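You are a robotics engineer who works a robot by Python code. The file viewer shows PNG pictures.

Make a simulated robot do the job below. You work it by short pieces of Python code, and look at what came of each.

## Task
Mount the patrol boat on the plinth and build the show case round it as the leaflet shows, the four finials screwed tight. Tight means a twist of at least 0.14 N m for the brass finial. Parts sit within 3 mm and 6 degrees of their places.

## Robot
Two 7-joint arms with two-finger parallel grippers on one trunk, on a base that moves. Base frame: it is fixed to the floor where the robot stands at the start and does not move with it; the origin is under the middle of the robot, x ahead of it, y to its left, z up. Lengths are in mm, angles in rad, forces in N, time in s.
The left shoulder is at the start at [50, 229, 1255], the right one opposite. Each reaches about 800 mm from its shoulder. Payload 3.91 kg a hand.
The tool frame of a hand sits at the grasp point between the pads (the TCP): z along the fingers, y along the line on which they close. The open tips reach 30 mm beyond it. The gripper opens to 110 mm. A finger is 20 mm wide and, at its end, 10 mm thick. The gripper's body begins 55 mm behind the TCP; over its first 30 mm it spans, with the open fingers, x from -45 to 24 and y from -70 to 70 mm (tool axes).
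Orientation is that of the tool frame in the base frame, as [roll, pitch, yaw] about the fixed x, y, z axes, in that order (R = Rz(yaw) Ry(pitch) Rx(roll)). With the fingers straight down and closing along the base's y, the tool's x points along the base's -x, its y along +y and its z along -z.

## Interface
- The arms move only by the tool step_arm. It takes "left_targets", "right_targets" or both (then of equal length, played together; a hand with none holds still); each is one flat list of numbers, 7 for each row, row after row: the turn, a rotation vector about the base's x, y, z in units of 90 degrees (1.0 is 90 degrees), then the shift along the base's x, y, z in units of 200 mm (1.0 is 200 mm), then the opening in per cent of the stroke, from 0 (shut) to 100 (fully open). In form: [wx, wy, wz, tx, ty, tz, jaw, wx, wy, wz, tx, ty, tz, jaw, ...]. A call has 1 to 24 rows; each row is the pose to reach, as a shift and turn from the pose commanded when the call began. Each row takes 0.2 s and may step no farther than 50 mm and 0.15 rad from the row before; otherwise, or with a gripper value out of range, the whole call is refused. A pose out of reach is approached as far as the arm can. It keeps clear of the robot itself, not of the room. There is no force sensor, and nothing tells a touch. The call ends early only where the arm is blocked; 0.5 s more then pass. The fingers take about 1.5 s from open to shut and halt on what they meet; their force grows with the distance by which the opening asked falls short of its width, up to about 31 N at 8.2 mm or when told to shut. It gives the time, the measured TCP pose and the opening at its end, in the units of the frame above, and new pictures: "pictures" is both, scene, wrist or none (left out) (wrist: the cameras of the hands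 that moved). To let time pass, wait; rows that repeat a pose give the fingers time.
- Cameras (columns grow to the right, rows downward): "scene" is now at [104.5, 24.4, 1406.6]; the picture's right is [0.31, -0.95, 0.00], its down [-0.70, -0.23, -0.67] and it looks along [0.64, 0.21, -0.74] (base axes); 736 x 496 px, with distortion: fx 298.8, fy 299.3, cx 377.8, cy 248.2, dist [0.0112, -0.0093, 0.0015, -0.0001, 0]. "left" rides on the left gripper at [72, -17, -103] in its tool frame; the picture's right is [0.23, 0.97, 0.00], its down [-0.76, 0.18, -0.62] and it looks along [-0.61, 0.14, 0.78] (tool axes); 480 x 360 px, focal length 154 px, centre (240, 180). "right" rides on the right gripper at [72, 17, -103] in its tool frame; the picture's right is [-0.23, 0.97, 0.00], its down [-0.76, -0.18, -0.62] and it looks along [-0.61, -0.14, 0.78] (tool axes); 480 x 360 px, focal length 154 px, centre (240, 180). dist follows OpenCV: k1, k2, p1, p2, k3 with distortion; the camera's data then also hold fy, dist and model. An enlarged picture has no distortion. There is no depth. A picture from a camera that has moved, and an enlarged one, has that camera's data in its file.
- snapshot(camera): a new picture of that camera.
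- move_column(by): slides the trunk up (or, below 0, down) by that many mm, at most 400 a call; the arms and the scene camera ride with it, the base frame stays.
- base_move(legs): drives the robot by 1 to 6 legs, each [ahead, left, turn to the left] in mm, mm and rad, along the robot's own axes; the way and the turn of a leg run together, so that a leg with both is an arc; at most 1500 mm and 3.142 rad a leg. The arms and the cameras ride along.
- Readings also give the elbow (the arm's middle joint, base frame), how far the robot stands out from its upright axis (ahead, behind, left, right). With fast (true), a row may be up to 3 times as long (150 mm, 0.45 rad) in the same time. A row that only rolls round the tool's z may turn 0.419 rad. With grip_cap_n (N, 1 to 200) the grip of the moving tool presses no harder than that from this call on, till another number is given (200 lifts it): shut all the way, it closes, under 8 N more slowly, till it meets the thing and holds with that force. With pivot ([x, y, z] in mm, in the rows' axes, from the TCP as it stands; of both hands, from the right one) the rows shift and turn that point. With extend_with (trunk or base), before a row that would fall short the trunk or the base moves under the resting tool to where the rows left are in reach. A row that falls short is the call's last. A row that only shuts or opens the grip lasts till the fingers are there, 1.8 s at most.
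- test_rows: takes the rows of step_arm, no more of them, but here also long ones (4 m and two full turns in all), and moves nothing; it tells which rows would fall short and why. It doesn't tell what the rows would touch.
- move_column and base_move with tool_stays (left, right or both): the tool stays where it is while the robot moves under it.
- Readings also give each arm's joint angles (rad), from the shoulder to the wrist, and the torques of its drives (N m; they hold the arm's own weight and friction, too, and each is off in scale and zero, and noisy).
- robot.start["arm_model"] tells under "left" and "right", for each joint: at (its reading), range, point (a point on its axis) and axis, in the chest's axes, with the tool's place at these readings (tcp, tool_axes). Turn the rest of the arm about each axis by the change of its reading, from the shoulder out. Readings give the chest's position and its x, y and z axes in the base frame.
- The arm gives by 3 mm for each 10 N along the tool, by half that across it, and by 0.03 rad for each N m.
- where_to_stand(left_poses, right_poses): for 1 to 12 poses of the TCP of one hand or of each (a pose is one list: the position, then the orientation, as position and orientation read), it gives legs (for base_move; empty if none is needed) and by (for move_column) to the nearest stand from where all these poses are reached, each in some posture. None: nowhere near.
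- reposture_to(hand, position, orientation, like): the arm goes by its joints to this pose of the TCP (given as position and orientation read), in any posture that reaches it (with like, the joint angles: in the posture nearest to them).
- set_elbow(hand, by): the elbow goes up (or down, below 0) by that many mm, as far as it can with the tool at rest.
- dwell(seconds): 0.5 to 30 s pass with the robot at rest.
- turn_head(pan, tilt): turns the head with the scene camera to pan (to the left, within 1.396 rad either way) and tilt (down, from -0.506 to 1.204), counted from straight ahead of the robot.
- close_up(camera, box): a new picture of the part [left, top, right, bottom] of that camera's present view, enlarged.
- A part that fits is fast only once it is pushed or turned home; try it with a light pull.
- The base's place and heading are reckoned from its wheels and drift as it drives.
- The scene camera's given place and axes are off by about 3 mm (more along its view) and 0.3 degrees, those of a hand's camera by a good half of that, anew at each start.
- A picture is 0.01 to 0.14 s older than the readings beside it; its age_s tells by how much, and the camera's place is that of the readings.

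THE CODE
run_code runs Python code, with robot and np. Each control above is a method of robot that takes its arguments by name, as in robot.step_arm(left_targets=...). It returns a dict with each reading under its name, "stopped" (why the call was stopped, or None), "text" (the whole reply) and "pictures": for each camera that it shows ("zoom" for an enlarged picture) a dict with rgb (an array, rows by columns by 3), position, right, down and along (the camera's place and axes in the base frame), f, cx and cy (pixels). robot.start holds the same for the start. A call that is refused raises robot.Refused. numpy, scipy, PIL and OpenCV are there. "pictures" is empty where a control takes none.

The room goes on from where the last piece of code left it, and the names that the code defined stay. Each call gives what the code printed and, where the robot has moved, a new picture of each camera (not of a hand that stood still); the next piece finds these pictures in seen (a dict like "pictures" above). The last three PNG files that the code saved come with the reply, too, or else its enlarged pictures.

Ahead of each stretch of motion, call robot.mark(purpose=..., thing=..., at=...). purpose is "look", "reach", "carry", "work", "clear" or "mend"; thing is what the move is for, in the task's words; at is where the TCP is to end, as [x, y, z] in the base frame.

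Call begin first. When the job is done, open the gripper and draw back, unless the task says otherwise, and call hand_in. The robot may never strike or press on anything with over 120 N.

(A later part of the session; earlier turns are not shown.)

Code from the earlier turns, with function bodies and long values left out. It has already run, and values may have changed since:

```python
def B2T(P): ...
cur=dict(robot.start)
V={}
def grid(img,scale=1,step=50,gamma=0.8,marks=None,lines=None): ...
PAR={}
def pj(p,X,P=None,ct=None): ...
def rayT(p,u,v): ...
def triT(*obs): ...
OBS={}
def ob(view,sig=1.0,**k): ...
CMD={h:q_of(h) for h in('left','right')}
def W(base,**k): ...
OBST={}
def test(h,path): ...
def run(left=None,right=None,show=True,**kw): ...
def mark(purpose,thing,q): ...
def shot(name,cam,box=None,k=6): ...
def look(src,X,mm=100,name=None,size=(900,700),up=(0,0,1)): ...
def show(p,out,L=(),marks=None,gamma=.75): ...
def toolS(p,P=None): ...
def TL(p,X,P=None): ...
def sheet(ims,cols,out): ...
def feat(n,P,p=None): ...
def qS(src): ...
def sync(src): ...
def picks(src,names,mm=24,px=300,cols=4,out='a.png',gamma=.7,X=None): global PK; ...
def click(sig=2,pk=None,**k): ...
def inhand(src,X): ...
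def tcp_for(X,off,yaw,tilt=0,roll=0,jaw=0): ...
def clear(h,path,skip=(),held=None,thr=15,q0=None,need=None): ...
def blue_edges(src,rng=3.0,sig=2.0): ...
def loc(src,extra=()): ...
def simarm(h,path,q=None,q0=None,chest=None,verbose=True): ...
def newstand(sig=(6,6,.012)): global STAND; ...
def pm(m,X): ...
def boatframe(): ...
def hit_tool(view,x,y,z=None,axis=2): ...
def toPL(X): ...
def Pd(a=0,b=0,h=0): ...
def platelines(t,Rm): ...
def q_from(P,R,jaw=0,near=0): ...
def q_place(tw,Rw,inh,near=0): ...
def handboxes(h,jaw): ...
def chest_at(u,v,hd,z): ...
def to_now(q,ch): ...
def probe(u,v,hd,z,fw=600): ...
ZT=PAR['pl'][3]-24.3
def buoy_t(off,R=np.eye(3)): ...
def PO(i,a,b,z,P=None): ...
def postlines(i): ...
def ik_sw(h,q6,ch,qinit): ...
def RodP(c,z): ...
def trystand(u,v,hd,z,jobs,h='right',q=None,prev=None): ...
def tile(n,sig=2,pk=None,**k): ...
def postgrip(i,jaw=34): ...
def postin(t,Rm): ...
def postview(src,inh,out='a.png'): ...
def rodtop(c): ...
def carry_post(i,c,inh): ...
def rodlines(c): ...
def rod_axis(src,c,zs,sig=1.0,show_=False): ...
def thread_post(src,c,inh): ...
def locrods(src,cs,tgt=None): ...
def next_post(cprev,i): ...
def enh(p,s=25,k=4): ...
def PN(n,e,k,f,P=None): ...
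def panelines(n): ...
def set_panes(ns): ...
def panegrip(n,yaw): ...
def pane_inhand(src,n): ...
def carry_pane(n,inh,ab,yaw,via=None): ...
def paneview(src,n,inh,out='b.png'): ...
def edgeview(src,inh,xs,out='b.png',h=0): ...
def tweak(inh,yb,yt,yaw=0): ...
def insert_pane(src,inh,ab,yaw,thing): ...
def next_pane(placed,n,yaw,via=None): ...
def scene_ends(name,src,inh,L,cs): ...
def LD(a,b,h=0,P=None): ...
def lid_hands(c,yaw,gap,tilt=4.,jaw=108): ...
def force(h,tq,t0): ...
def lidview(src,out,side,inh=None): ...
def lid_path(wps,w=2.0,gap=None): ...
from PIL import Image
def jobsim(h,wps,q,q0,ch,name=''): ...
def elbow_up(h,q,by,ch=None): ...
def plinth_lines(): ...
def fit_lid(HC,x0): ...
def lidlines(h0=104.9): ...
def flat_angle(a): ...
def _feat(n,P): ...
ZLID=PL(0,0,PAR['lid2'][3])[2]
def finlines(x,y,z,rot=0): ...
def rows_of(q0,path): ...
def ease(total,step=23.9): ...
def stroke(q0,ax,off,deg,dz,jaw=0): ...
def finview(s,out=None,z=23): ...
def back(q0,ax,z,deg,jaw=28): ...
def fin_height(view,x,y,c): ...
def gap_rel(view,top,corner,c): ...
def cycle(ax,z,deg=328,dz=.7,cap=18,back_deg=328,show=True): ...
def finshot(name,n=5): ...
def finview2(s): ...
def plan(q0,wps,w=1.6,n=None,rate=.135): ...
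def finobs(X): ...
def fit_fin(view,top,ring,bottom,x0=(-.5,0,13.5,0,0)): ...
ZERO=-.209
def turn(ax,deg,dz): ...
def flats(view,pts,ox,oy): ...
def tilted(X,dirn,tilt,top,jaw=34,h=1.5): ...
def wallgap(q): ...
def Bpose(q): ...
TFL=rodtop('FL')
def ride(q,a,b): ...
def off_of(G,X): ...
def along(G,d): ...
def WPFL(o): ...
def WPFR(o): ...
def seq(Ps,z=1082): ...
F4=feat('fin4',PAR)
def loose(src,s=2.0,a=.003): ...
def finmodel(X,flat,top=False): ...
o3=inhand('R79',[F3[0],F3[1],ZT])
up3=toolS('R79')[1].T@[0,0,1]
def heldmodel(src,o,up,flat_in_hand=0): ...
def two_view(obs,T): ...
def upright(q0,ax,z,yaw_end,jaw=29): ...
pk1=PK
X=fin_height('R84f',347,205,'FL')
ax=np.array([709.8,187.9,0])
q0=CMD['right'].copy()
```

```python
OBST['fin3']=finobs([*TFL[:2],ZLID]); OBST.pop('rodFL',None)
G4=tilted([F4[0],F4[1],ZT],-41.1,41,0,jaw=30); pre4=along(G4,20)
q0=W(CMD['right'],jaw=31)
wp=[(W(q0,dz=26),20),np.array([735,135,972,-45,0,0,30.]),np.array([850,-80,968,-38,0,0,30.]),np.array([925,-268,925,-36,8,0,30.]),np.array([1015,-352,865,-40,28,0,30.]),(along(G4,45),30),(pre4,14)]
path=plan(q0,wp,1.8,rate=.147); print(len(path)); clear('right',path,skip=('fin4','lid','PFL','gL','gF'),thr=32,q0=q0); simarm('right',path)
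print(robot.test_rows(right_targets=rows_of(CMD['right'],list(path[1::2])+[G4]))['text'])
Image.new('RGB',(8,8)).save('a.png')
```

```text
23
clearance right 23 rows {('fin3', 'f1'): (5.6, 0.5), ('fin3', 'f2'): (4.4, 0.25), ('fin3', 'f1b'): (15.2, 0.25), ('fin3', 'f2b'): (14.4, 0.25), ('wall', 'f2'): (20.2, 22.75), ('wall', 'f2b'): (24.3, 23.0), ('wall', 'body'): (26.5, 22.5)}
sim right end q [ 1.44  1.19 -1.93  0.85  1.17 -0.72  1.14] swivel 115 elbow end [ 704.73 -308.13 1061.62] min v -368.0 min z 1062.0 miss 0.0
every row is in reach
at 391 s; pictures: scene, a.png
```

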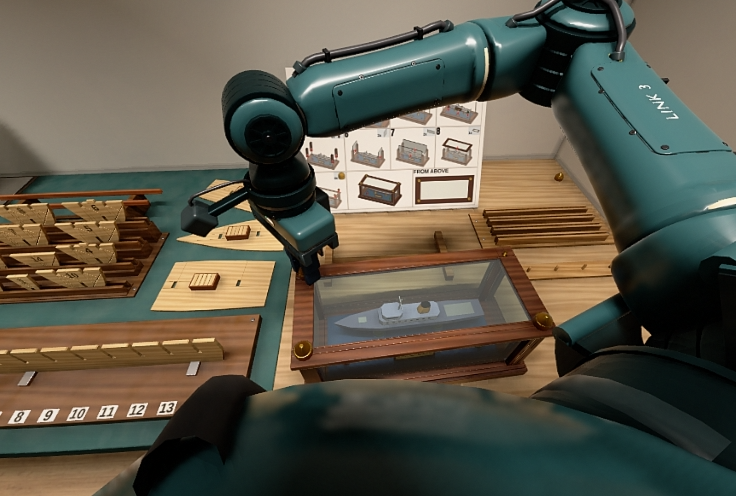

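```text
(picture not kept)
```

```python
mark('reach','finial',G4)
r=run(right=np.vstack([[q0],path]))
shot('R87','right',[0,0,480,240])
picks('R87',['fin4'],30,360,1,'b.png'); pk1=PK
p=look('R87',F4-[0,0,10],36,'R87b',(800,700)); show(p,'a.png',finmodel([F4[0],F4[1],ZT],18.9),gamma=.6)
```

```text
right t 396.5 at [1078.96 -412.    808.6   -41.44   40.85   -0.21   30.6 ] err [ 1.   -0.16 -0.53 -0.34 -0.15 -0.21] 
   q [1.4, 1.176, -1.883, 0.82, 1.166, -0.728, 1.121] tq [11.77, 4.12, 3.8, -2.01, -0.83, 0.26, -0.18] elbow [ 705.81 -306.65 1063.2 ] chest z 1089.2
R87 shot 19.6 s 921.1 1440.0 1080.0
at 397 s; pictures: scene, right, b.png, a.png
```

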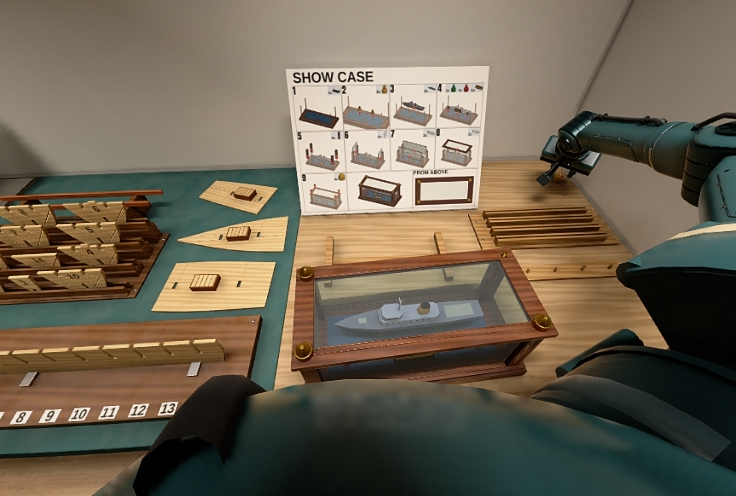

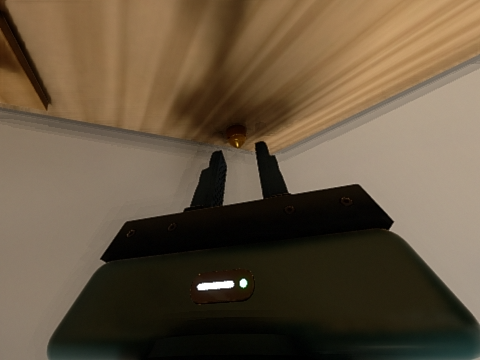

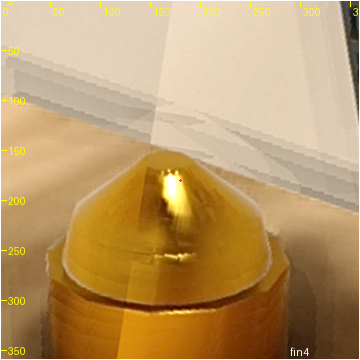

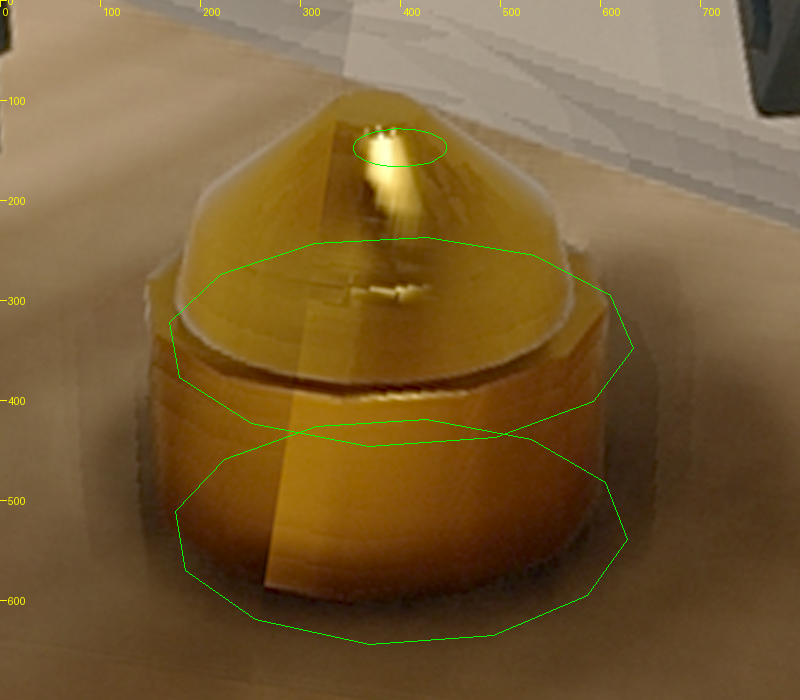

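```python
loose('R87',1.5); click(2,pk1,fin4=(167,160)); loc('R87'); sync('R87')
path=plan(CMD['right'],[(W(G4,jaw=28,dz=.5),9)],1.0); r=run(right=path)
shot('R88','right',[160,120,320,180])
r=run(right=[W(CMD['right'],jaw=0)],grip_cap_n=200)
shot('R89','right',[160,120,320,180])
loose('R88',1.5); picks('R88',['fin4'],30,360,1,'b.png'); pk1=PK
ims=[]
for s in('R79','R88','R89'):
    p=look(s,TL(s,o3+np.array(up3)*10),32,s+'c',(520,560),up=toolS(s)[1]@up3); g=p['rgb'].astype(float); ims.append(grid(np.clip(g*1.4,0,255),1,50,.6))
sheet(ims,3,'a.png')
```

```text
shot corr [-0.93 -0.65 -1.39] [ 0.16  0.95 -0.55] sd [1.29 0.71 0.73]
sync right seen [1078.78 -411.72  808.06  -41.02   40.83   -0.38   30.  ] minus cmd [ 0.82  0.13 -1.07  0.08 -0.17 -0.38]
right t 397.6 at [1084.33 -417.32  791.6   -41.27   41.08    0.15   28.5 ] err [ 1.43 -1.16  1.52 -0.17  0.08  0.15] 
   q [1.333, 1.127, -1.871, 0.723, 1.22, -0.667, 1.08] tq [12.06, 4.98, 3.62, -2.25, -0.71, 0.32, -0.21] elbow [ 711.21 -293.17 1043.7 ] chest z 1089.2
R88 shot 2.2 s 921.1 1440.0 1080.0
right t 398.4 at [1084.38 -417.23  791.8   -41.27   41.08    0.21   19.3 ] err [ 1.47 -1.07  1.72 -0.17  0.08  0.21] 
   q [1.333, 1.127, -1.871, 0.723, 1.22, -0.667, 1.08] tq [11.94, 5.02, 3.39, -2.28, -0.71, 0.23, -0.19] elbow [ 711.21 -293.17 1043.7 ] chest z 1089.2
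R89 shot 1.8 s 921.1 1440.0 1080.0
at 398 s; pictures: scene, right, b.png, a.png
```

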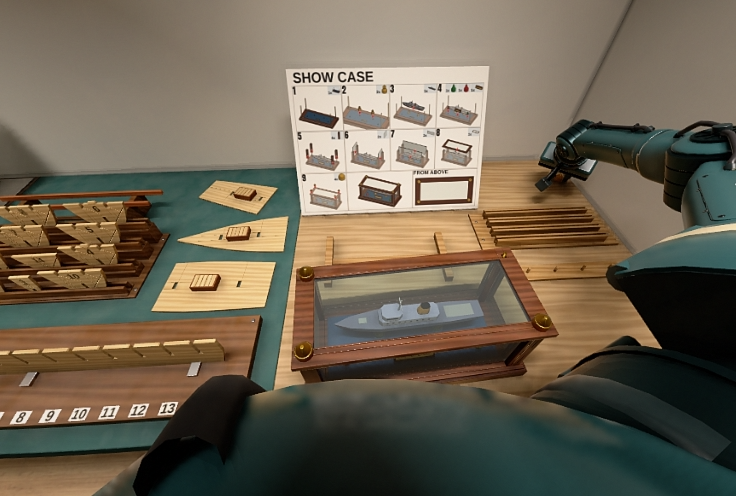

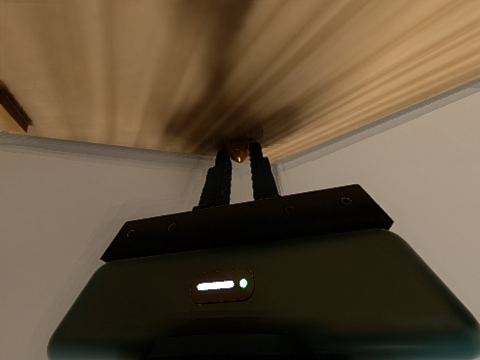

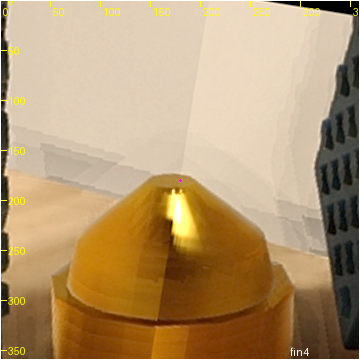

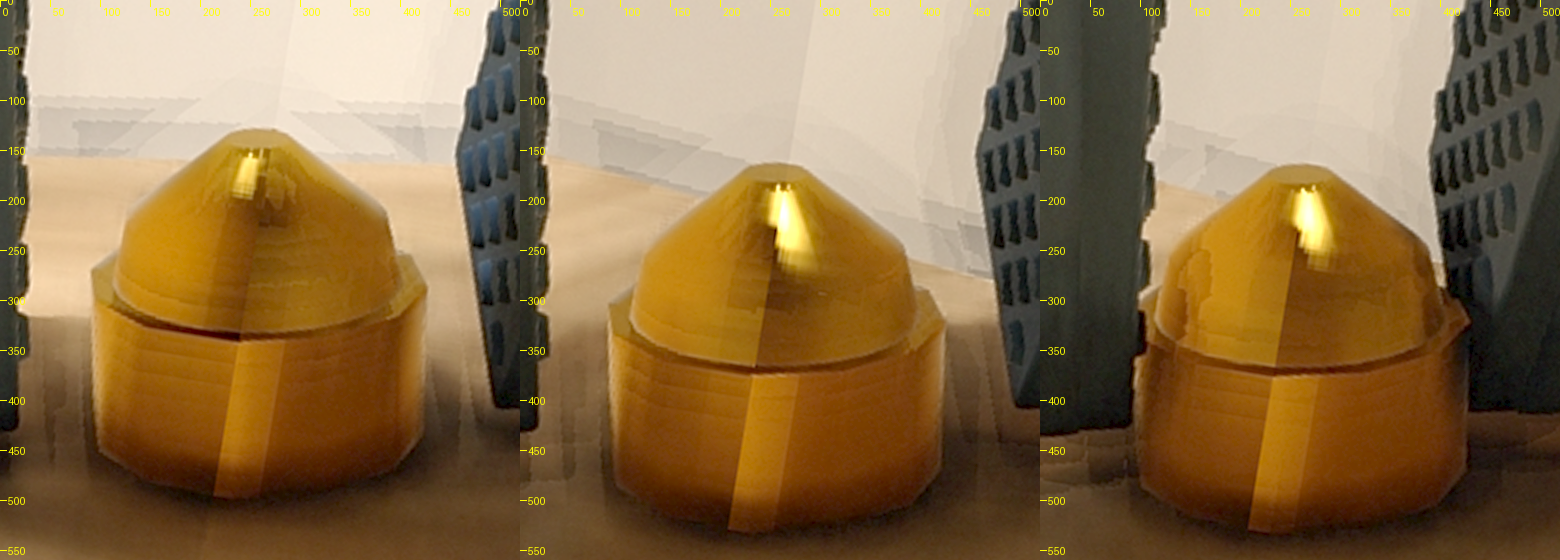

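```python
click(2,pk1,fin4=(175,181)); loc('R88'); sync('R88'); CMD['right'][6]=0
def ray_tool(view,x,y):
    p=V[view]; o,d=rayT(p,x,y); ot,Rt=toolS(p); return (o-ot)@Rt,d@Rt
oc_,d3=ray_tool('R79c',260,139); dist=np.linalg.norm(o3+19*np.array(up3)-oc_)
_,d4=ray_tool('R89c',260,174); up4=toolS('R88')[1].T@[0,0,1]; o4=oc_+d4*(dist+.4)-19*up4; print(o4,inhand('R88',[F4[0],F4[1],ZT]),up4)
G=CMD['right'].copy(); TFR=rodtop('FR'); OBST.pop('fin4')
for YP in(130,145,160):
    hov=tcp_for(TFR+[0,0,9],o4,YP,41,0,0)
    wp=[(W(along(G,25),jaw=0),22),np.array([1012,-350,868,-32,25,0,0.]),np.array([922,-262,935,15,4,0,0.]),np.array([830,-150,968,YP-65,10,0,0.]),W(hov,d=[20,-8,24],yaw=YP-12,tilt=33),(hov,22)]
    path=plan(G,wp,2,rate=.147); print(YP,len(path)); clear('right',path,skip=('rodFR','lid','PFR','gF','gR'),thr=30); q_,E=simarm('right',path)
    simarm('right',upright(W(hov,dz=-15),TFR,930,230),q=q_,q0=hov)
```

```text
shot corr [-0.13 -0.36  0.07] [-0.08 -0.01 -0.21] sd [1.33 0.7  0.61]
sync right seen [1083.71 -417.05  790.29  -41.     40.99   -0.07   28.  ] minus cmd [ 0.81 -0.9   0.21  0.1  -0.01 -0.07]
[11.06  0.03 32.59] [11.84  0.16 31.32] [-0.66 -0.   -0.75]
130 27
clearance right 27 rows {('wall', 'f2'): (25.9, 0.25), ('wall', 'body'): (22.4, 0.25), ('rack', 'cam'): (21.3, 0.25)}
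sim right end q [ 1.8   1.7  -1.78  2.03  2.27 -1.58 -1.54] swivel 88 elbow end [ 577.17 -389.79 1080.35] min v -394.0 min z 1052.0 miss 0.0
sim right end q [ 1.84  1.59 -1.71  2.43  1.67 -1.66 -2.79] swivel 87 elbow end [ 608.42 -377.66 1090.39] min v -390.0 min z 1080.0 miss 0.0
145 29
clearance right 29 rows {('wall', 'f2'): (25.9, 0.25), ('wall', 'body'): (22.4, 0.25), ('rack', 'cam'): (21.3, 0.25)}
sim right end q [ 1.75  1.58 -1.76  1.96  2.28 -1.7  -1.72] swivel 90 elbow end [ 611.58 -376.2  1088.78] min v -387.0 min z 1051.0 miss 0.0
sim right end q [ 1.82  1.59 -1.69  2.43  1.67 -1.66 -2.79] swivel 87 elbow end [ 608.4  -377.66 1090.5 ] min v -378.0 min z 1088.0 miss 0.0
160 31
clearance right 31 rows {('wall', 'f2'): (25.9, 0.25), ('wall', 'body'): (22.4, 0.25), ('rack', 'cam'): (21.3, 0.25)}
sim right end q [ 1.72  1.47 -1.73  1.92  2.26 -1.81 -1.88] swivel 91 elbow end [ 642.08 -359.68 1093.74] min v -380.0 min z 1051.0 miss 0.0
sim right end q [ 1.8   1.59 -1.67  2.43  1.67 -1.66 -2.79] swivel 87 elbow end [ 608.39 -377.67 1090.62] min v -378.0 min z 1091.0 miss 0.0
at 398 s; pictures: none, as the robot has not moved
```

```python
o4=np.array([11.3,.05,32.2]); YP=160; hov=tcp_for(TFR+[0,0,9],o4,YP,41,0,0)
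wp=[(W(along(G,25),jaw=0),22),np.array([1012,-348,868,-30,25,0,0.]),np.array([922,-258,935,18,4,0,0.]),np.array([835,-145,968,YP-62,10,0,0.]),W(hov,d=[20,-8,24],yaw=YP-12,tilt=33),(hov,22)]
path=plan(G,wp,2,rate=.147); clear('right',path,skip=('rodFR','lid','PFR','gF','gR'),thr=30,need=15); simarm('right',path)
mark('carry','finial',W(hov,dz=-15.5))
r=run(right=path)
shot('R90','right',[80,60,400,240]); shot('S19','scene',[465,215,545,290])
picks('R90',['rodFR','EoFR','EiFR','EoNR'],24,300,4,'a.png'); pk1=PK
Lh=heldmodel('R90',o4,up4); ims=[]
for s in('R90','S19'):
    p=look(s,TFR+[0,0,10],56,s+'b',(750,750)); ims.append(grid(p['rgb'],1,50,.6,lines=[pj(p,l) for l in Lh],marks=pj(p,TFR)))
sheet(ims,2,'b.png')
```

```text
clearance right 31 rows {('wall', 'f2'): (25.9, 0.25), ('wall', 'body'): (22.4, 0.25), ('rack', 'cam'): (21.3, 0.25)}
sim right end q [ 1.71  1.47 -1.72  1.92  2.26 -1.81 -1.88] swivel 91 elbow end [ 641.93 -359.77 1093.49] min v -378.0 min z 1051.0 miss 0.0
right t 405.5 at [ 740.61 -108.25  944.5   159.56   41.2     0.55   19.3 ] err [-0.2  -0.14 -0.31 -0.44  0.2   0.55] 
   q [1.487, 1.461, -1.485, 1.922, 2.244, -1.829, -1.855] tq [7.79, 2.84, 5.03, -0.23, 0.65, -0.24, -0.18] elbow [ 639.66 -361.05 1085.7 ] chest z 1089.2
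R90 shot 9.8 s 921.1 1440.0 1080.0
S19 shot 3.2 s 1792.8000000000002 2358.0 1638.0
at 405 s; pictures: scene, right, a.png, b.png
```

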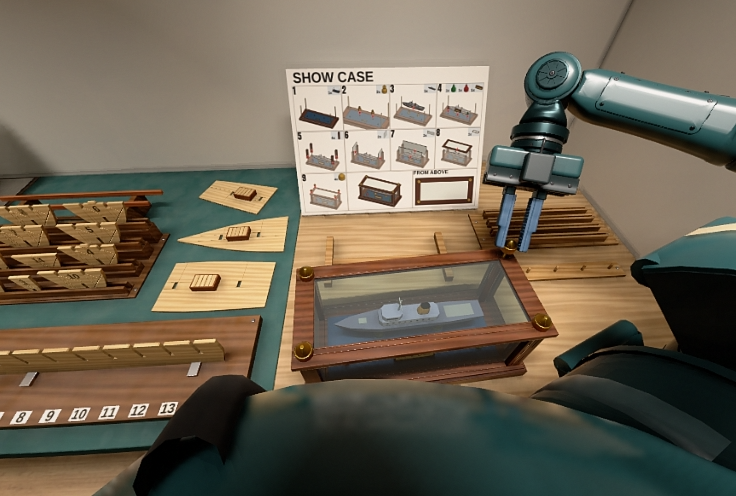

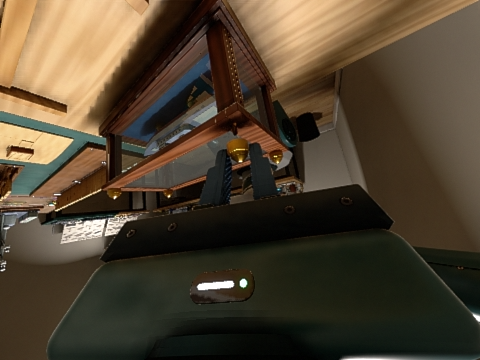

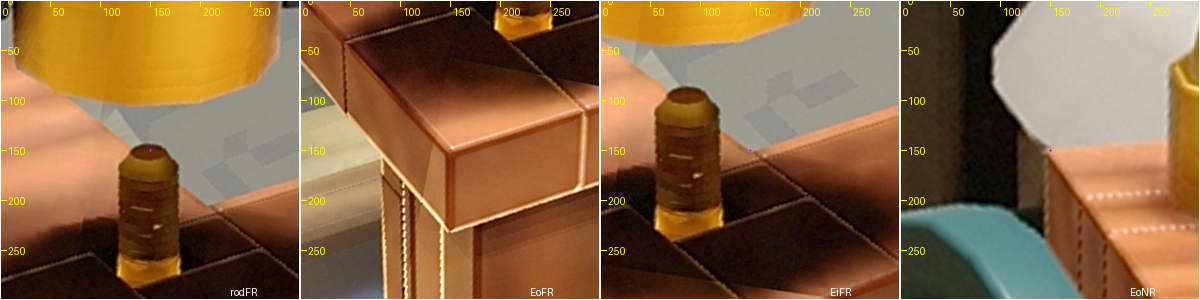

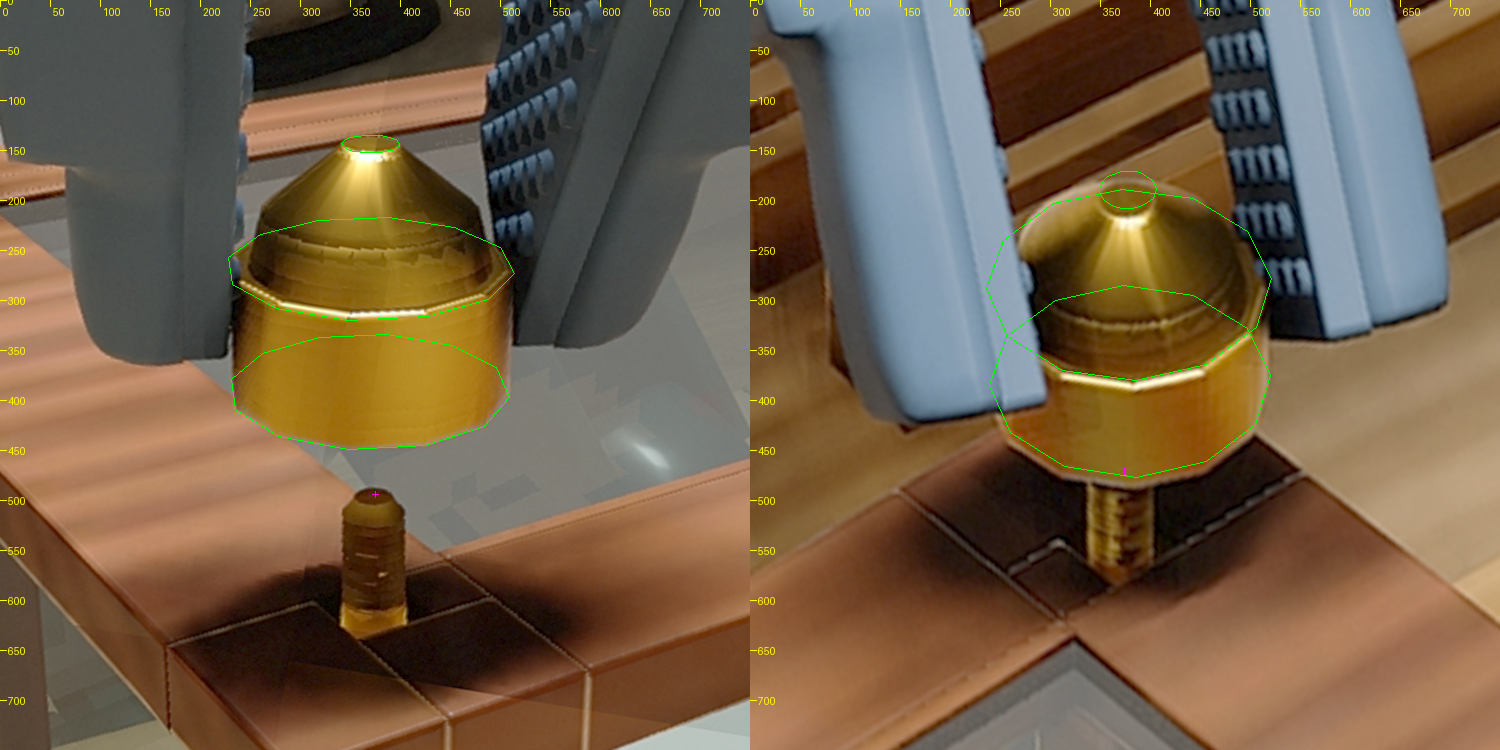

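```python
loose('R90',1.2,.002); click(2,pk1,rodFR=(148.5,152),EoFR=(449,151),EiFR=(763,155),EoNR=(1043,146)); loc('R90')
ob('S19b',2,EiFR=(324,635)); OBS[('S19b','lnrFR')]=(np.array([[370.,500],[370,530],[370,560]]),2.); loc('S19')
X,e=triT(('R90b',370,144),('S19b',376,198)); print('top',X-TFR,e,'foot above tip',X[2]-19-TFR[2])
print(TL('R90',o4)-TFR, (qS('R90')-CMD['right'])[:6], inhand('R90',X-[0,0,19]))
```

```text
res R90_EiFR EiFR [-11.5   -3.07]
shot corr [-1.52 -0.13 -0.64] [ 0.79 -0.14 -0.46] sd [0.51 0.28 0.46]
shot corr [-0.13 -0.13 -0.12] [-0.33  0.68 -0.28] sd [0.63 0.57 0.64]
top [-0.72 -0.1  27.58] [0.04, 0.04] foot above tip 8.575780701224858
[-1.26  0.06  8.42] [-1.11  0.25 -0.61 -0.08  0.14  0.44] [11.62  0.01 31.71]
at 405 s; pictures: none, as the robot has not moved
```

```python
sync('R90'); o4=np.array([11.5,.03,31.9])
qa=tcp_for(TFR+[0,0,4],o4,YP,41,0,0); qb=tcp_for(TFR+[0,0,-6.2],o4,YP,41,0,0)
path=plan(CMD['right'],[(qa,4.5),(qb,4)],1.0); print(path[:,:3]-CMD['right'][:3])
r=run(right=path)
shot('R91','right',[160,60,320,180]); shot('S20','scene',[465,215,545,290])
ims=[]
for s in('R91','S20'):
    p=look(s,TFR+[0,0,0],56,s+'b',(750,750)); ims.append(grid(p['rgb'],1,50,.6,lines=[pj(p,l) for l in heldmodel('R91',o4,up4)],marks=pj(p,np.array([TFR,feat('EoFR',PAR),feat('EiFR',PAR)]))))
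sheet(ims,2,'b.png')
```

```text
sync right seen [ 739.7  -107.86  944.19  159.92   41.14    0.44    0.  ] minus cmd [-1.11  0.25 -0.61 -0.08  0.14  0.44]
[[  0.32  -0.06  -1.85]
 [  0.76  -0.14  -5.73]
 [  0.78  -0.15  -9.38]
 [  0.78  -0.15 -13.01]
 [  0.78  -0.15 -14.68]]
right t 406.8 at [ 741.69 -108.3   929.9   159.96   41.31   -0.09   19.3 ] err [ 1.21 -0.3   0.39 -0.04  0.31 -0.09] 
   q [1.456, 1.461, -1.499, 1.915, 2.222, -1.796, -1.892] tq [7.24, 2.79, 5.04, 0.28, 0.5, -0.22, -0.18] elbow [ 639.98 -358.67 1085.9 ] chest z 1089.2
R91 shot 3.2 s 921.1 1440.0 1080.0
S20 shot 2.9 s 1792.8000000000002 2358.0 1638.0
at 407 s; pictures: scene, right, b.png
```

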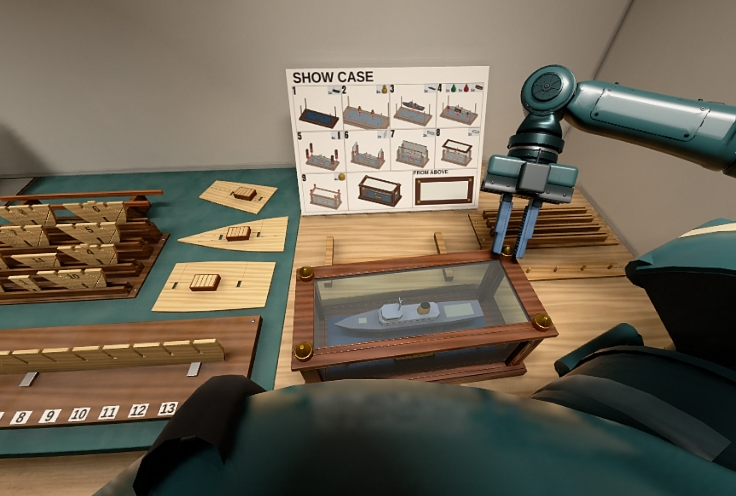

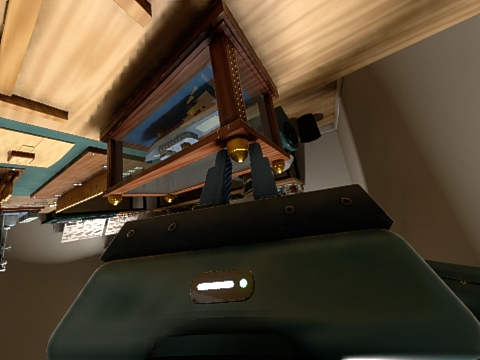

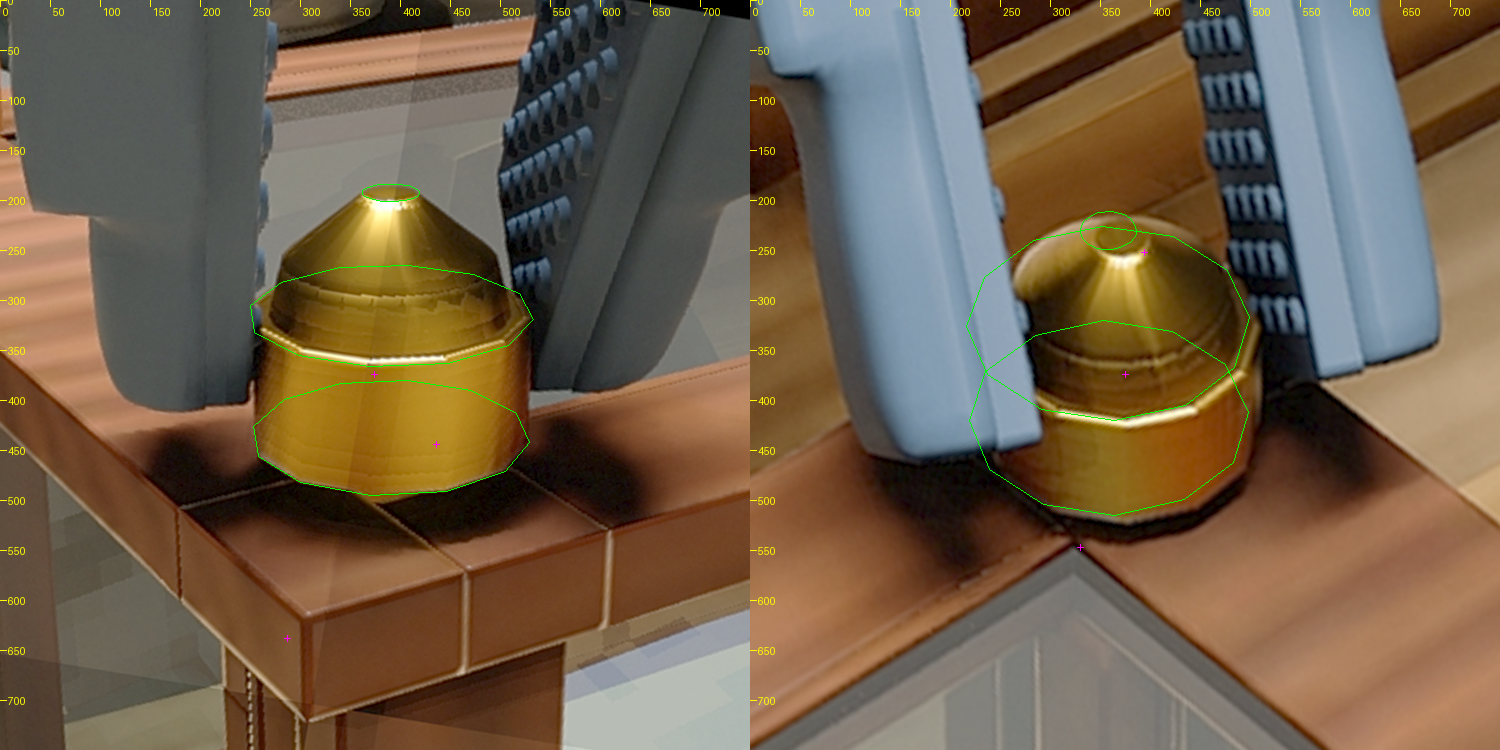

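```python
ax=TFR+[0,0,0]
path=upright(CMD['right'],ax,930.0,220); simarm('right',path); test('right',path); clear('right',path[1:],skip=('rodFR',),thr=4,q0=path[0])
mark('work','finial',path[-1])
r=run(right=path); print(cur['stands out'])
shot('R92','right',[80,0,400,240])
picks('R92',['EoFR','EoNR','EiFR','cornFR','cornNR','scr1'],24,260,6,'a.png'); pk1=PK
blue_edges('R92'); finview('R92','b.png')
```

```text
sim right end q [ 1.55  1.59 -1.42  2.43  1.67 -1.66 -2.62] swivel 87 elbow end [ 608.23 -377.74 1092.01] min v -378.0 min z 1085.0 miss 0.0
test: every row is in reach
clearance right 9 rows {('lid', 'f1'): (4.0, 9.0), ('lid', 'f2'): (4.0, 9.0)}
right t 409.5 at [ 729.59 -102.78  930.7   219.95   -0.11   -0.21   29.4 ] err [ 0.64  1.07  0.7  -0.05 -0.11 -0.21] 
   q [1.484, 1.588, -1.351, 2.424, 1.674, -1.655, -2.618] tq [4.36, 2.72, 4.24, -0.96, -0.28, 0.04, -0.17] elbow [ 607.17 -376.53 1094.7 ] chest z 1089.2
[379.0, 295.0, 601.0, 602.0]
R92 shot 12.7 s 921.1 1440.0 1080.0
R92 blue edges {'F': 22}
at 409 s; pictures: scene, right, a.png, b.png
```

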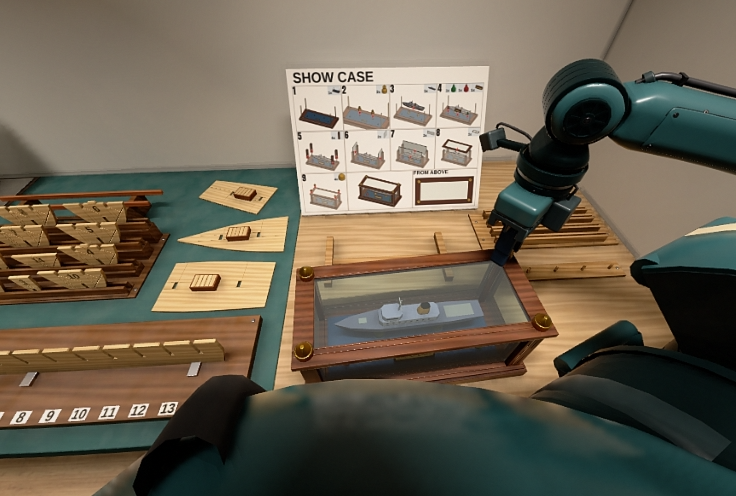

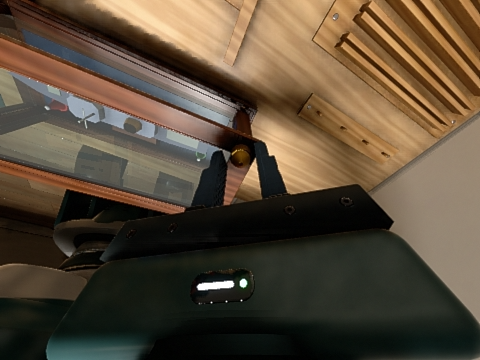

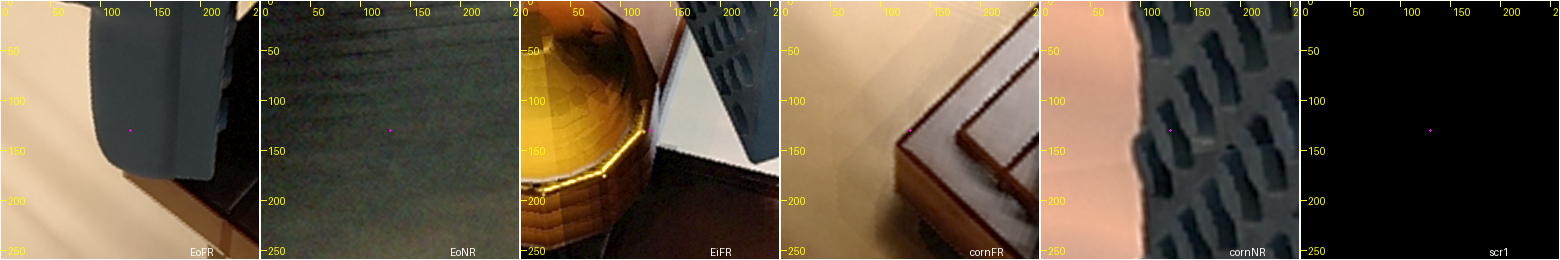

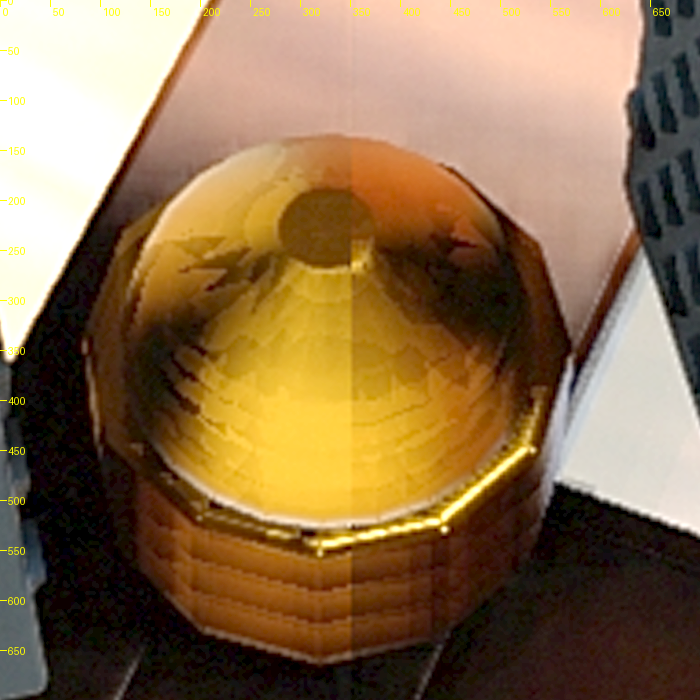

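```python
loose('R92',1.2,.003); click(3.5,pk1,cornFR=(895,146)); OBS[('R92f','lnrFR')]=(np.array([[326.,228]]*3),3.); loc('R92'); print(qS('R92'),(qS('R92')-CMD['right'])[:6])
X=fin_height('R92f',326,228,'FR'); e=qS('R92')[:2]-X[:2]; print('hand - finial',e,hit_tool('R92f',326,228,qS('R92')[2]-916.6))
ax=np.array([*(CMD['right'][:2]-np.clip(e,-1.2,1.2)),0]); print(ax)
r=turn(ax,315,1.3)
if not r['stopped']: r=run(right=back(CMD['right'],ax,929.4,330),show=False)
if not r['stopped']: r=turn(ax,330,.7)
print(cur['stands out'],B2T(cur['right_elbow']))
shot('R93','right',[80,0,400,240])
picks('R93',['EoFR','EoNR','EiFR','cornFR','cornNR','gball'],24,260,6,'a.png'); pk1=PK
blue_edges('R93'); finview('R93','b.png')
```

```text
shot corr [-1.17 -0.44 -0.12] [-1.38  0.86 -1.09] sd [0.51 0.59 1.1 ]
[ 728.26 -103.17  929.74  220.08   -0.07   -0.16   29.  ] [-0.7   0.68 -0.26  0.08 -0.07 -0.16]
finial top [ 728.96 -103.85  916.91] side miss [ 0. -0.] gap to lid 3.37
hand - finial [-0.7   0.68] [-0.12  0.97 13.14]
[ 729.66 -104.53    0.  ]
t 413.1 yaw -95 err [ 0.8 -0.2  0.7 -0.2 -0.1 -0.1] w 19.6 q7 2.878 twist -0.0 None
t 421.4 yaw -95 err [ 0.9 -0.2  0.4 -0.1  0.2 -0.2] w 19.4 q7 2.876 twist -0.05 None
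[356.0, 295.0, 601.0, 602.0] [ 607.53 -375.26 1097.2 ]
R93 shot 15.7 s 921.1 1440.0 1080.0
R93 blue edges {'R': 12}
at 421 s; pictures: scene, right, a.png, b.png
```

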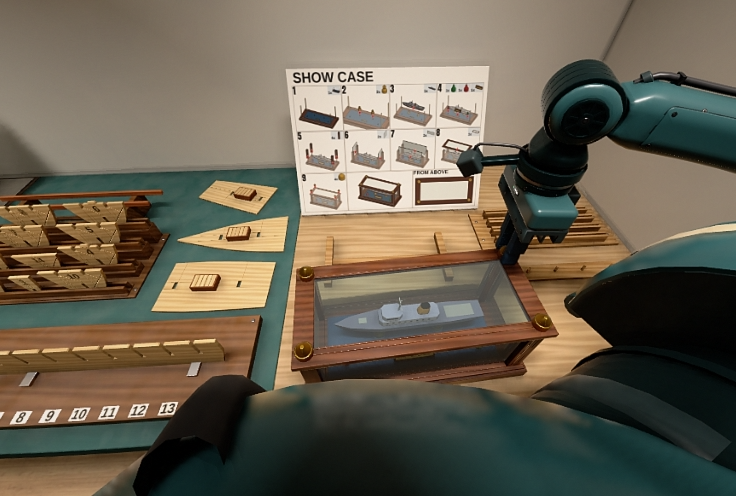

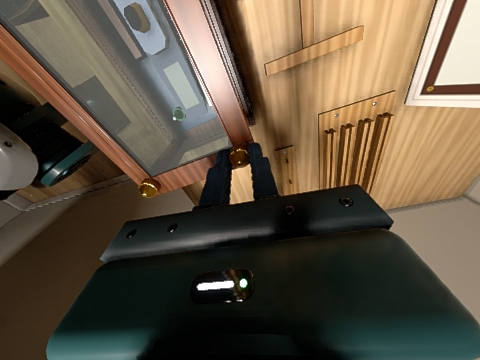

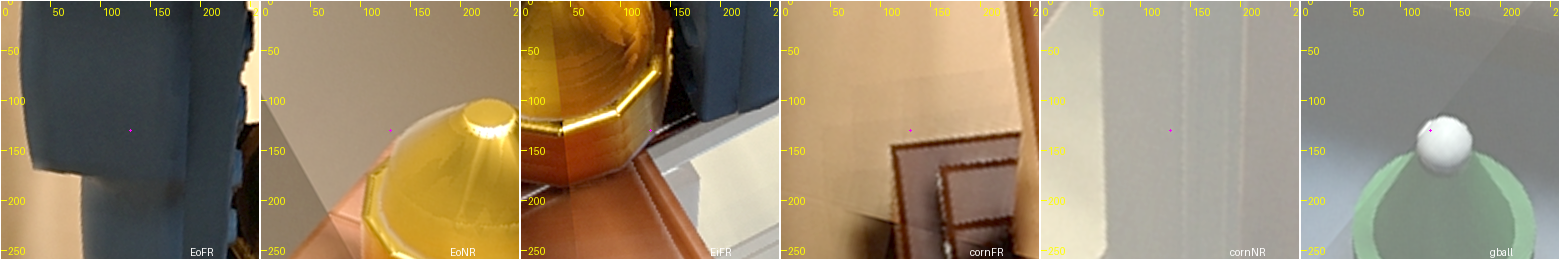

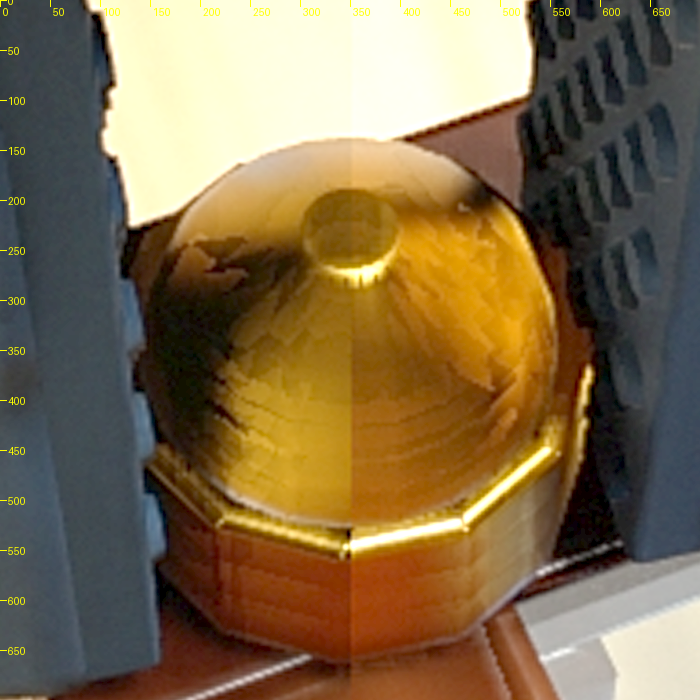

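```python
_feat7=_feat
def _feat(n,P):
    if n.startswith('cap'): return _feat7('rod'+n[3:],P)+[0,0,9.45]
    return _feat7(n,P)
loose('R93',1.2,.003); click(3.5,pk1,cornFR=(890,145)); click(2.5,pk1,gball=(1444,143),EiFR=(636,151)); ob('R93_EoNR',3,capNR=(488-260,112)); loc('R93'); print(qS('R93'),(qS('R93')-CMD['right'])[:6])
X=fin_height('R93f',350,228,'FR'); print('hand - finial',qS('R93')[:2]-X[:2])
```

```text
shot corr [-1.34 -2.58 -1.4 ] [ 0.01 -2.12 -0.61] sd [0.42 0.43 0.38]
[ 728.36 -104.04  928.89  -94.91    0.04   -0.11    0.  ] [-1.3   0.49  0.19  0.09  0.04 -0.11]
finial top [ 728.45 -103.68  916.19] side miss [-0.5   0.17] gap to lid 2.65
hand - finial [-0.1  -0.36]
at 421 s; pictures: none, as the robot has not moved
```

```python
shot('S21','scene',[465,225,560,340]); 
picks('S21',['capNR','EoNR','EiFR','EiNR'],24,300,4,'a.png'); pk2=PK
ims=[]
for s in('S20','S21'):
    p=look(s,TFR+[0,0,-3],40,s+'c',(520,600)); ims.append(grid(np.clip(p['rgb']*1.5,0,255),1,50,.6))
sheet(ims,2,'b.png')
ims=[]
for s in('R92','R93'):
    p=look(s,TFR+[0,0,-5],50,s+'c',(750,750)); ims.append(grid(np.clip(p['rgb']*1.5,0,255),1,50,.6,lines=[pj(p,np.array([feat(n,PAR) for n in l])) for l in(('EoFL','EoFR','EoNR'),('EiFL','EiFR','EiNR'))]+[pj(p,l) for l in finmodel([*TFR[:2],ZLID+(3.2 if s=='R92' else 1.75)],CMD['right'][3] if s=='R93' else 220)]))
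sheet(ims,2,'c.png')
```

```text
S21 shot 4.2 s 1792.8000000000002 2358.0 1638.0
at 421 s; pictures: a.png, b.png, c.png
```

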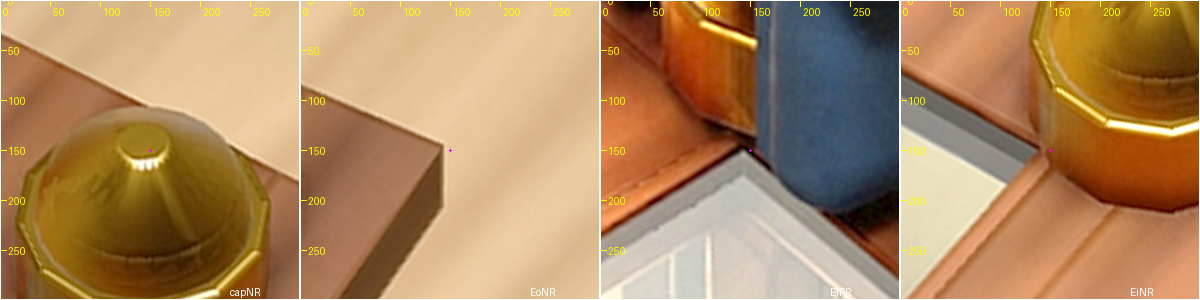

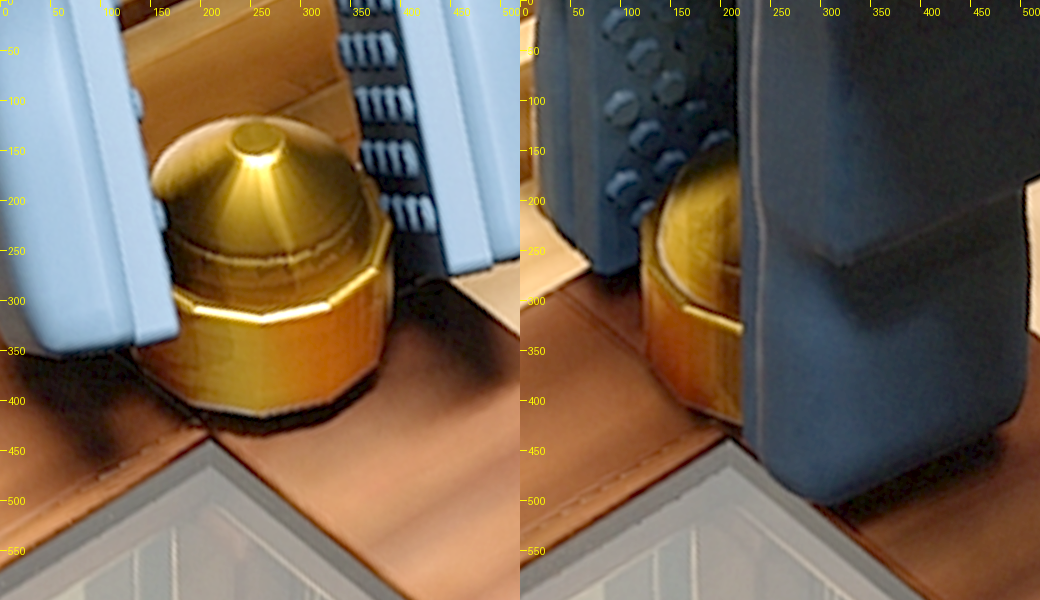

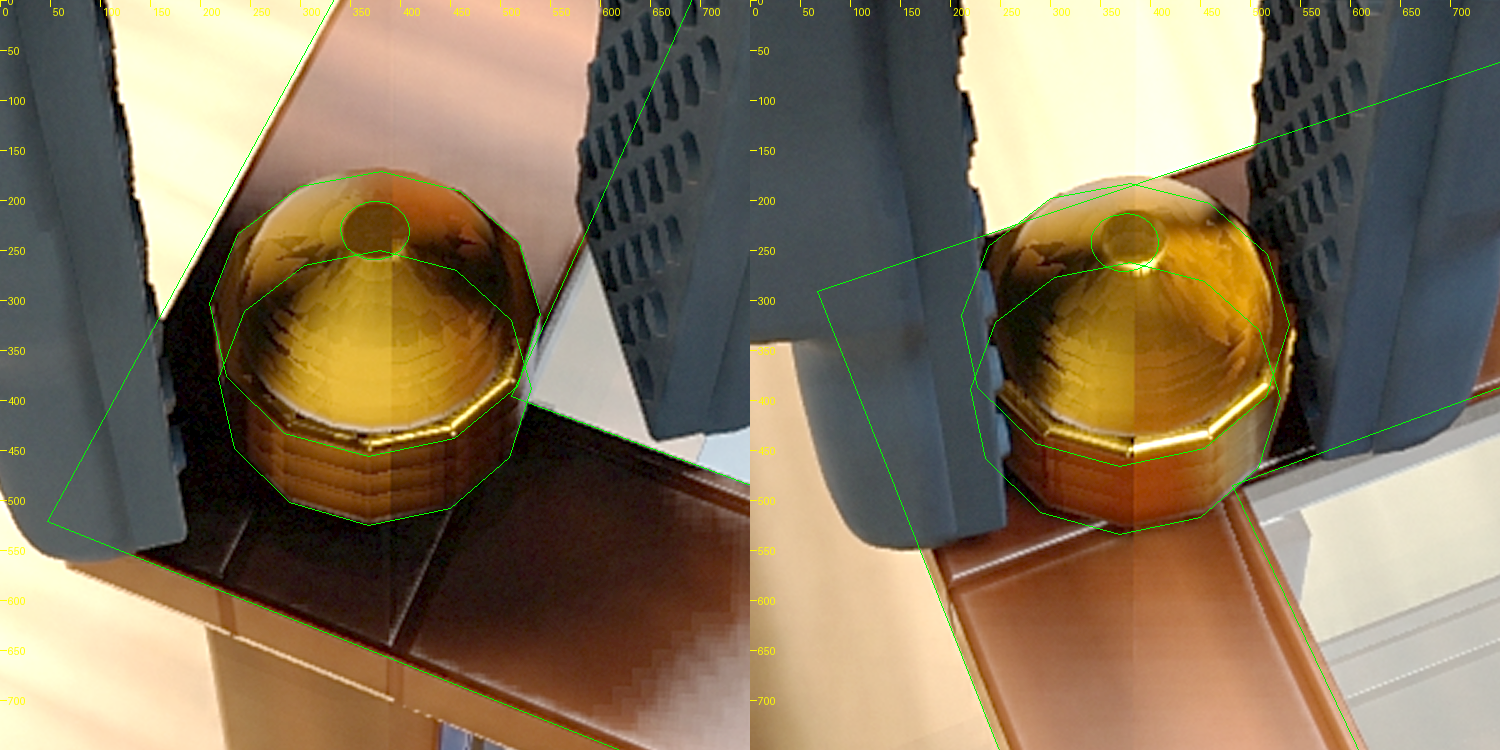

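```python
ax=np.array([729.6,-104.4,0])
for z,b,d in((928.6,330,330),(928.2,330,330),(927.9,330,300)):
    if cur['right_joint torques'][6]-ZERO>.1: break
    r=run(right=back(CMD['right'],ax,z,b),show=False)
    if r['stopped']: break
    r=turn(ax,d,.5)
    if r['stopped']: break
finshot('R94'); sheet([finview2('R93'),finview2('R94')],2,'b.png')
```

```text
t 429.8 yaw -95 err [-0.8 -0.3  2.5  0.  -0.1 -0.3] w 19.7 q7 2.871 twist -0.04 None
t 437.5 yaw -95 err [ 0.7 -0.  -0.1 -0.2  0.2 -0.3] w 19.2 q7 2.88 twist 0.03 None
t 445.1 yaw -65 err [-0.8  0.   1.6  0.1 -0.1 -0.4] w 19.7 q7 2.351 twist 0.09 None
R94 shot 1.3 s 921.1 1440.0 1080.0
at 445 s; pictures: scene, right, b.png
```

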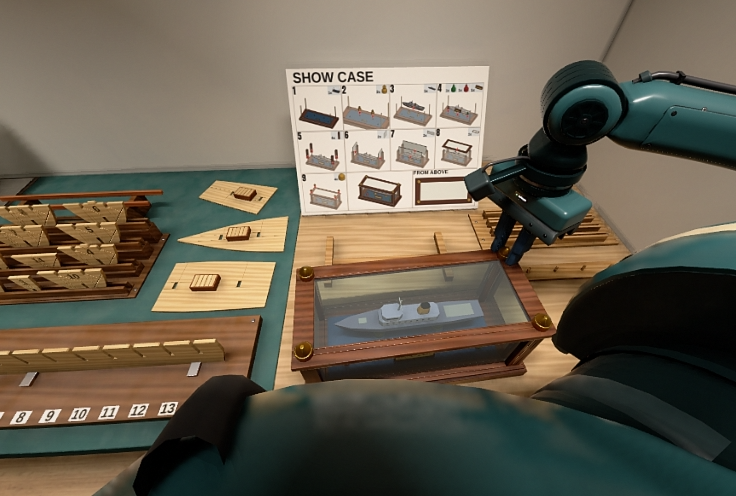

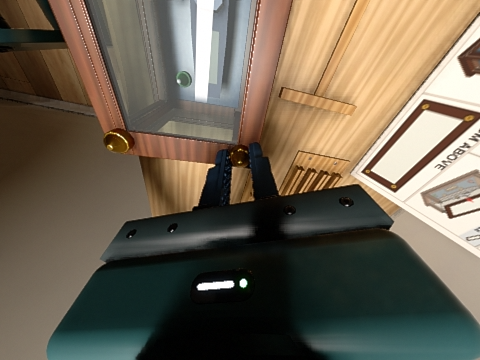

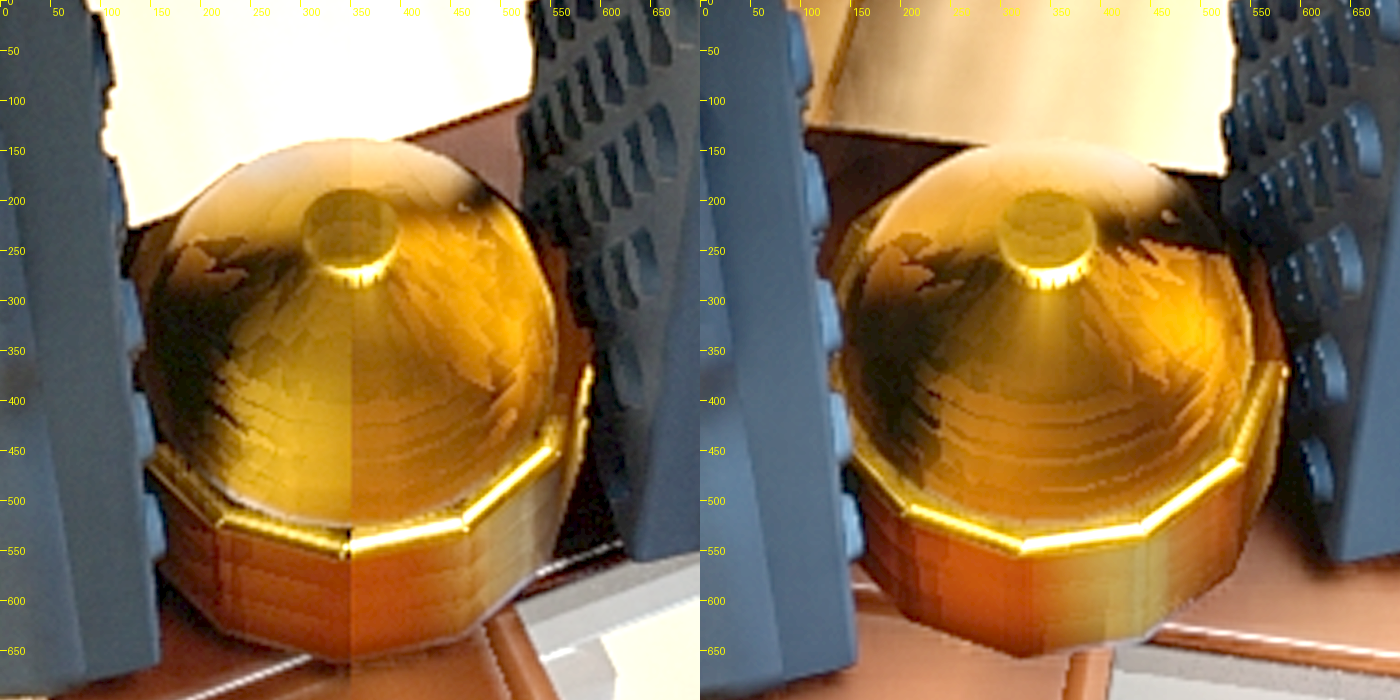

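```python
q0=CMD['right'].copy(); r=run(right=[W(q0,yaw=q0[3]-9)]); print('twist',cur['right_joint torques'][6]-ZERO)
finshot('R95'); sheet([finview2('R94'),finview2('R95')],2,'b.png')
```

```text
right t 445.6 at [ 728.74 -104.15  928.9   -73.82   -0.06   -0.21   19.7 ] err [-0.86  0.25  1.5   0.18 -0.06 -0.21] 
   q [0.475, 1.607, -0.365, 2.419, 1.681, -1.621, 2.503] tq [3.92, 10.72, 4.0, -0.65, -0.18, 0.03, -0.01] elbow [ 606.14 -379.25 1102.4 ] chest z 1089.3
twist 0.19899999999999998
R95 shot 1.1 s 921.1 1440.0 1080.0
at 446 s; pictures: scene, right, b.png
```

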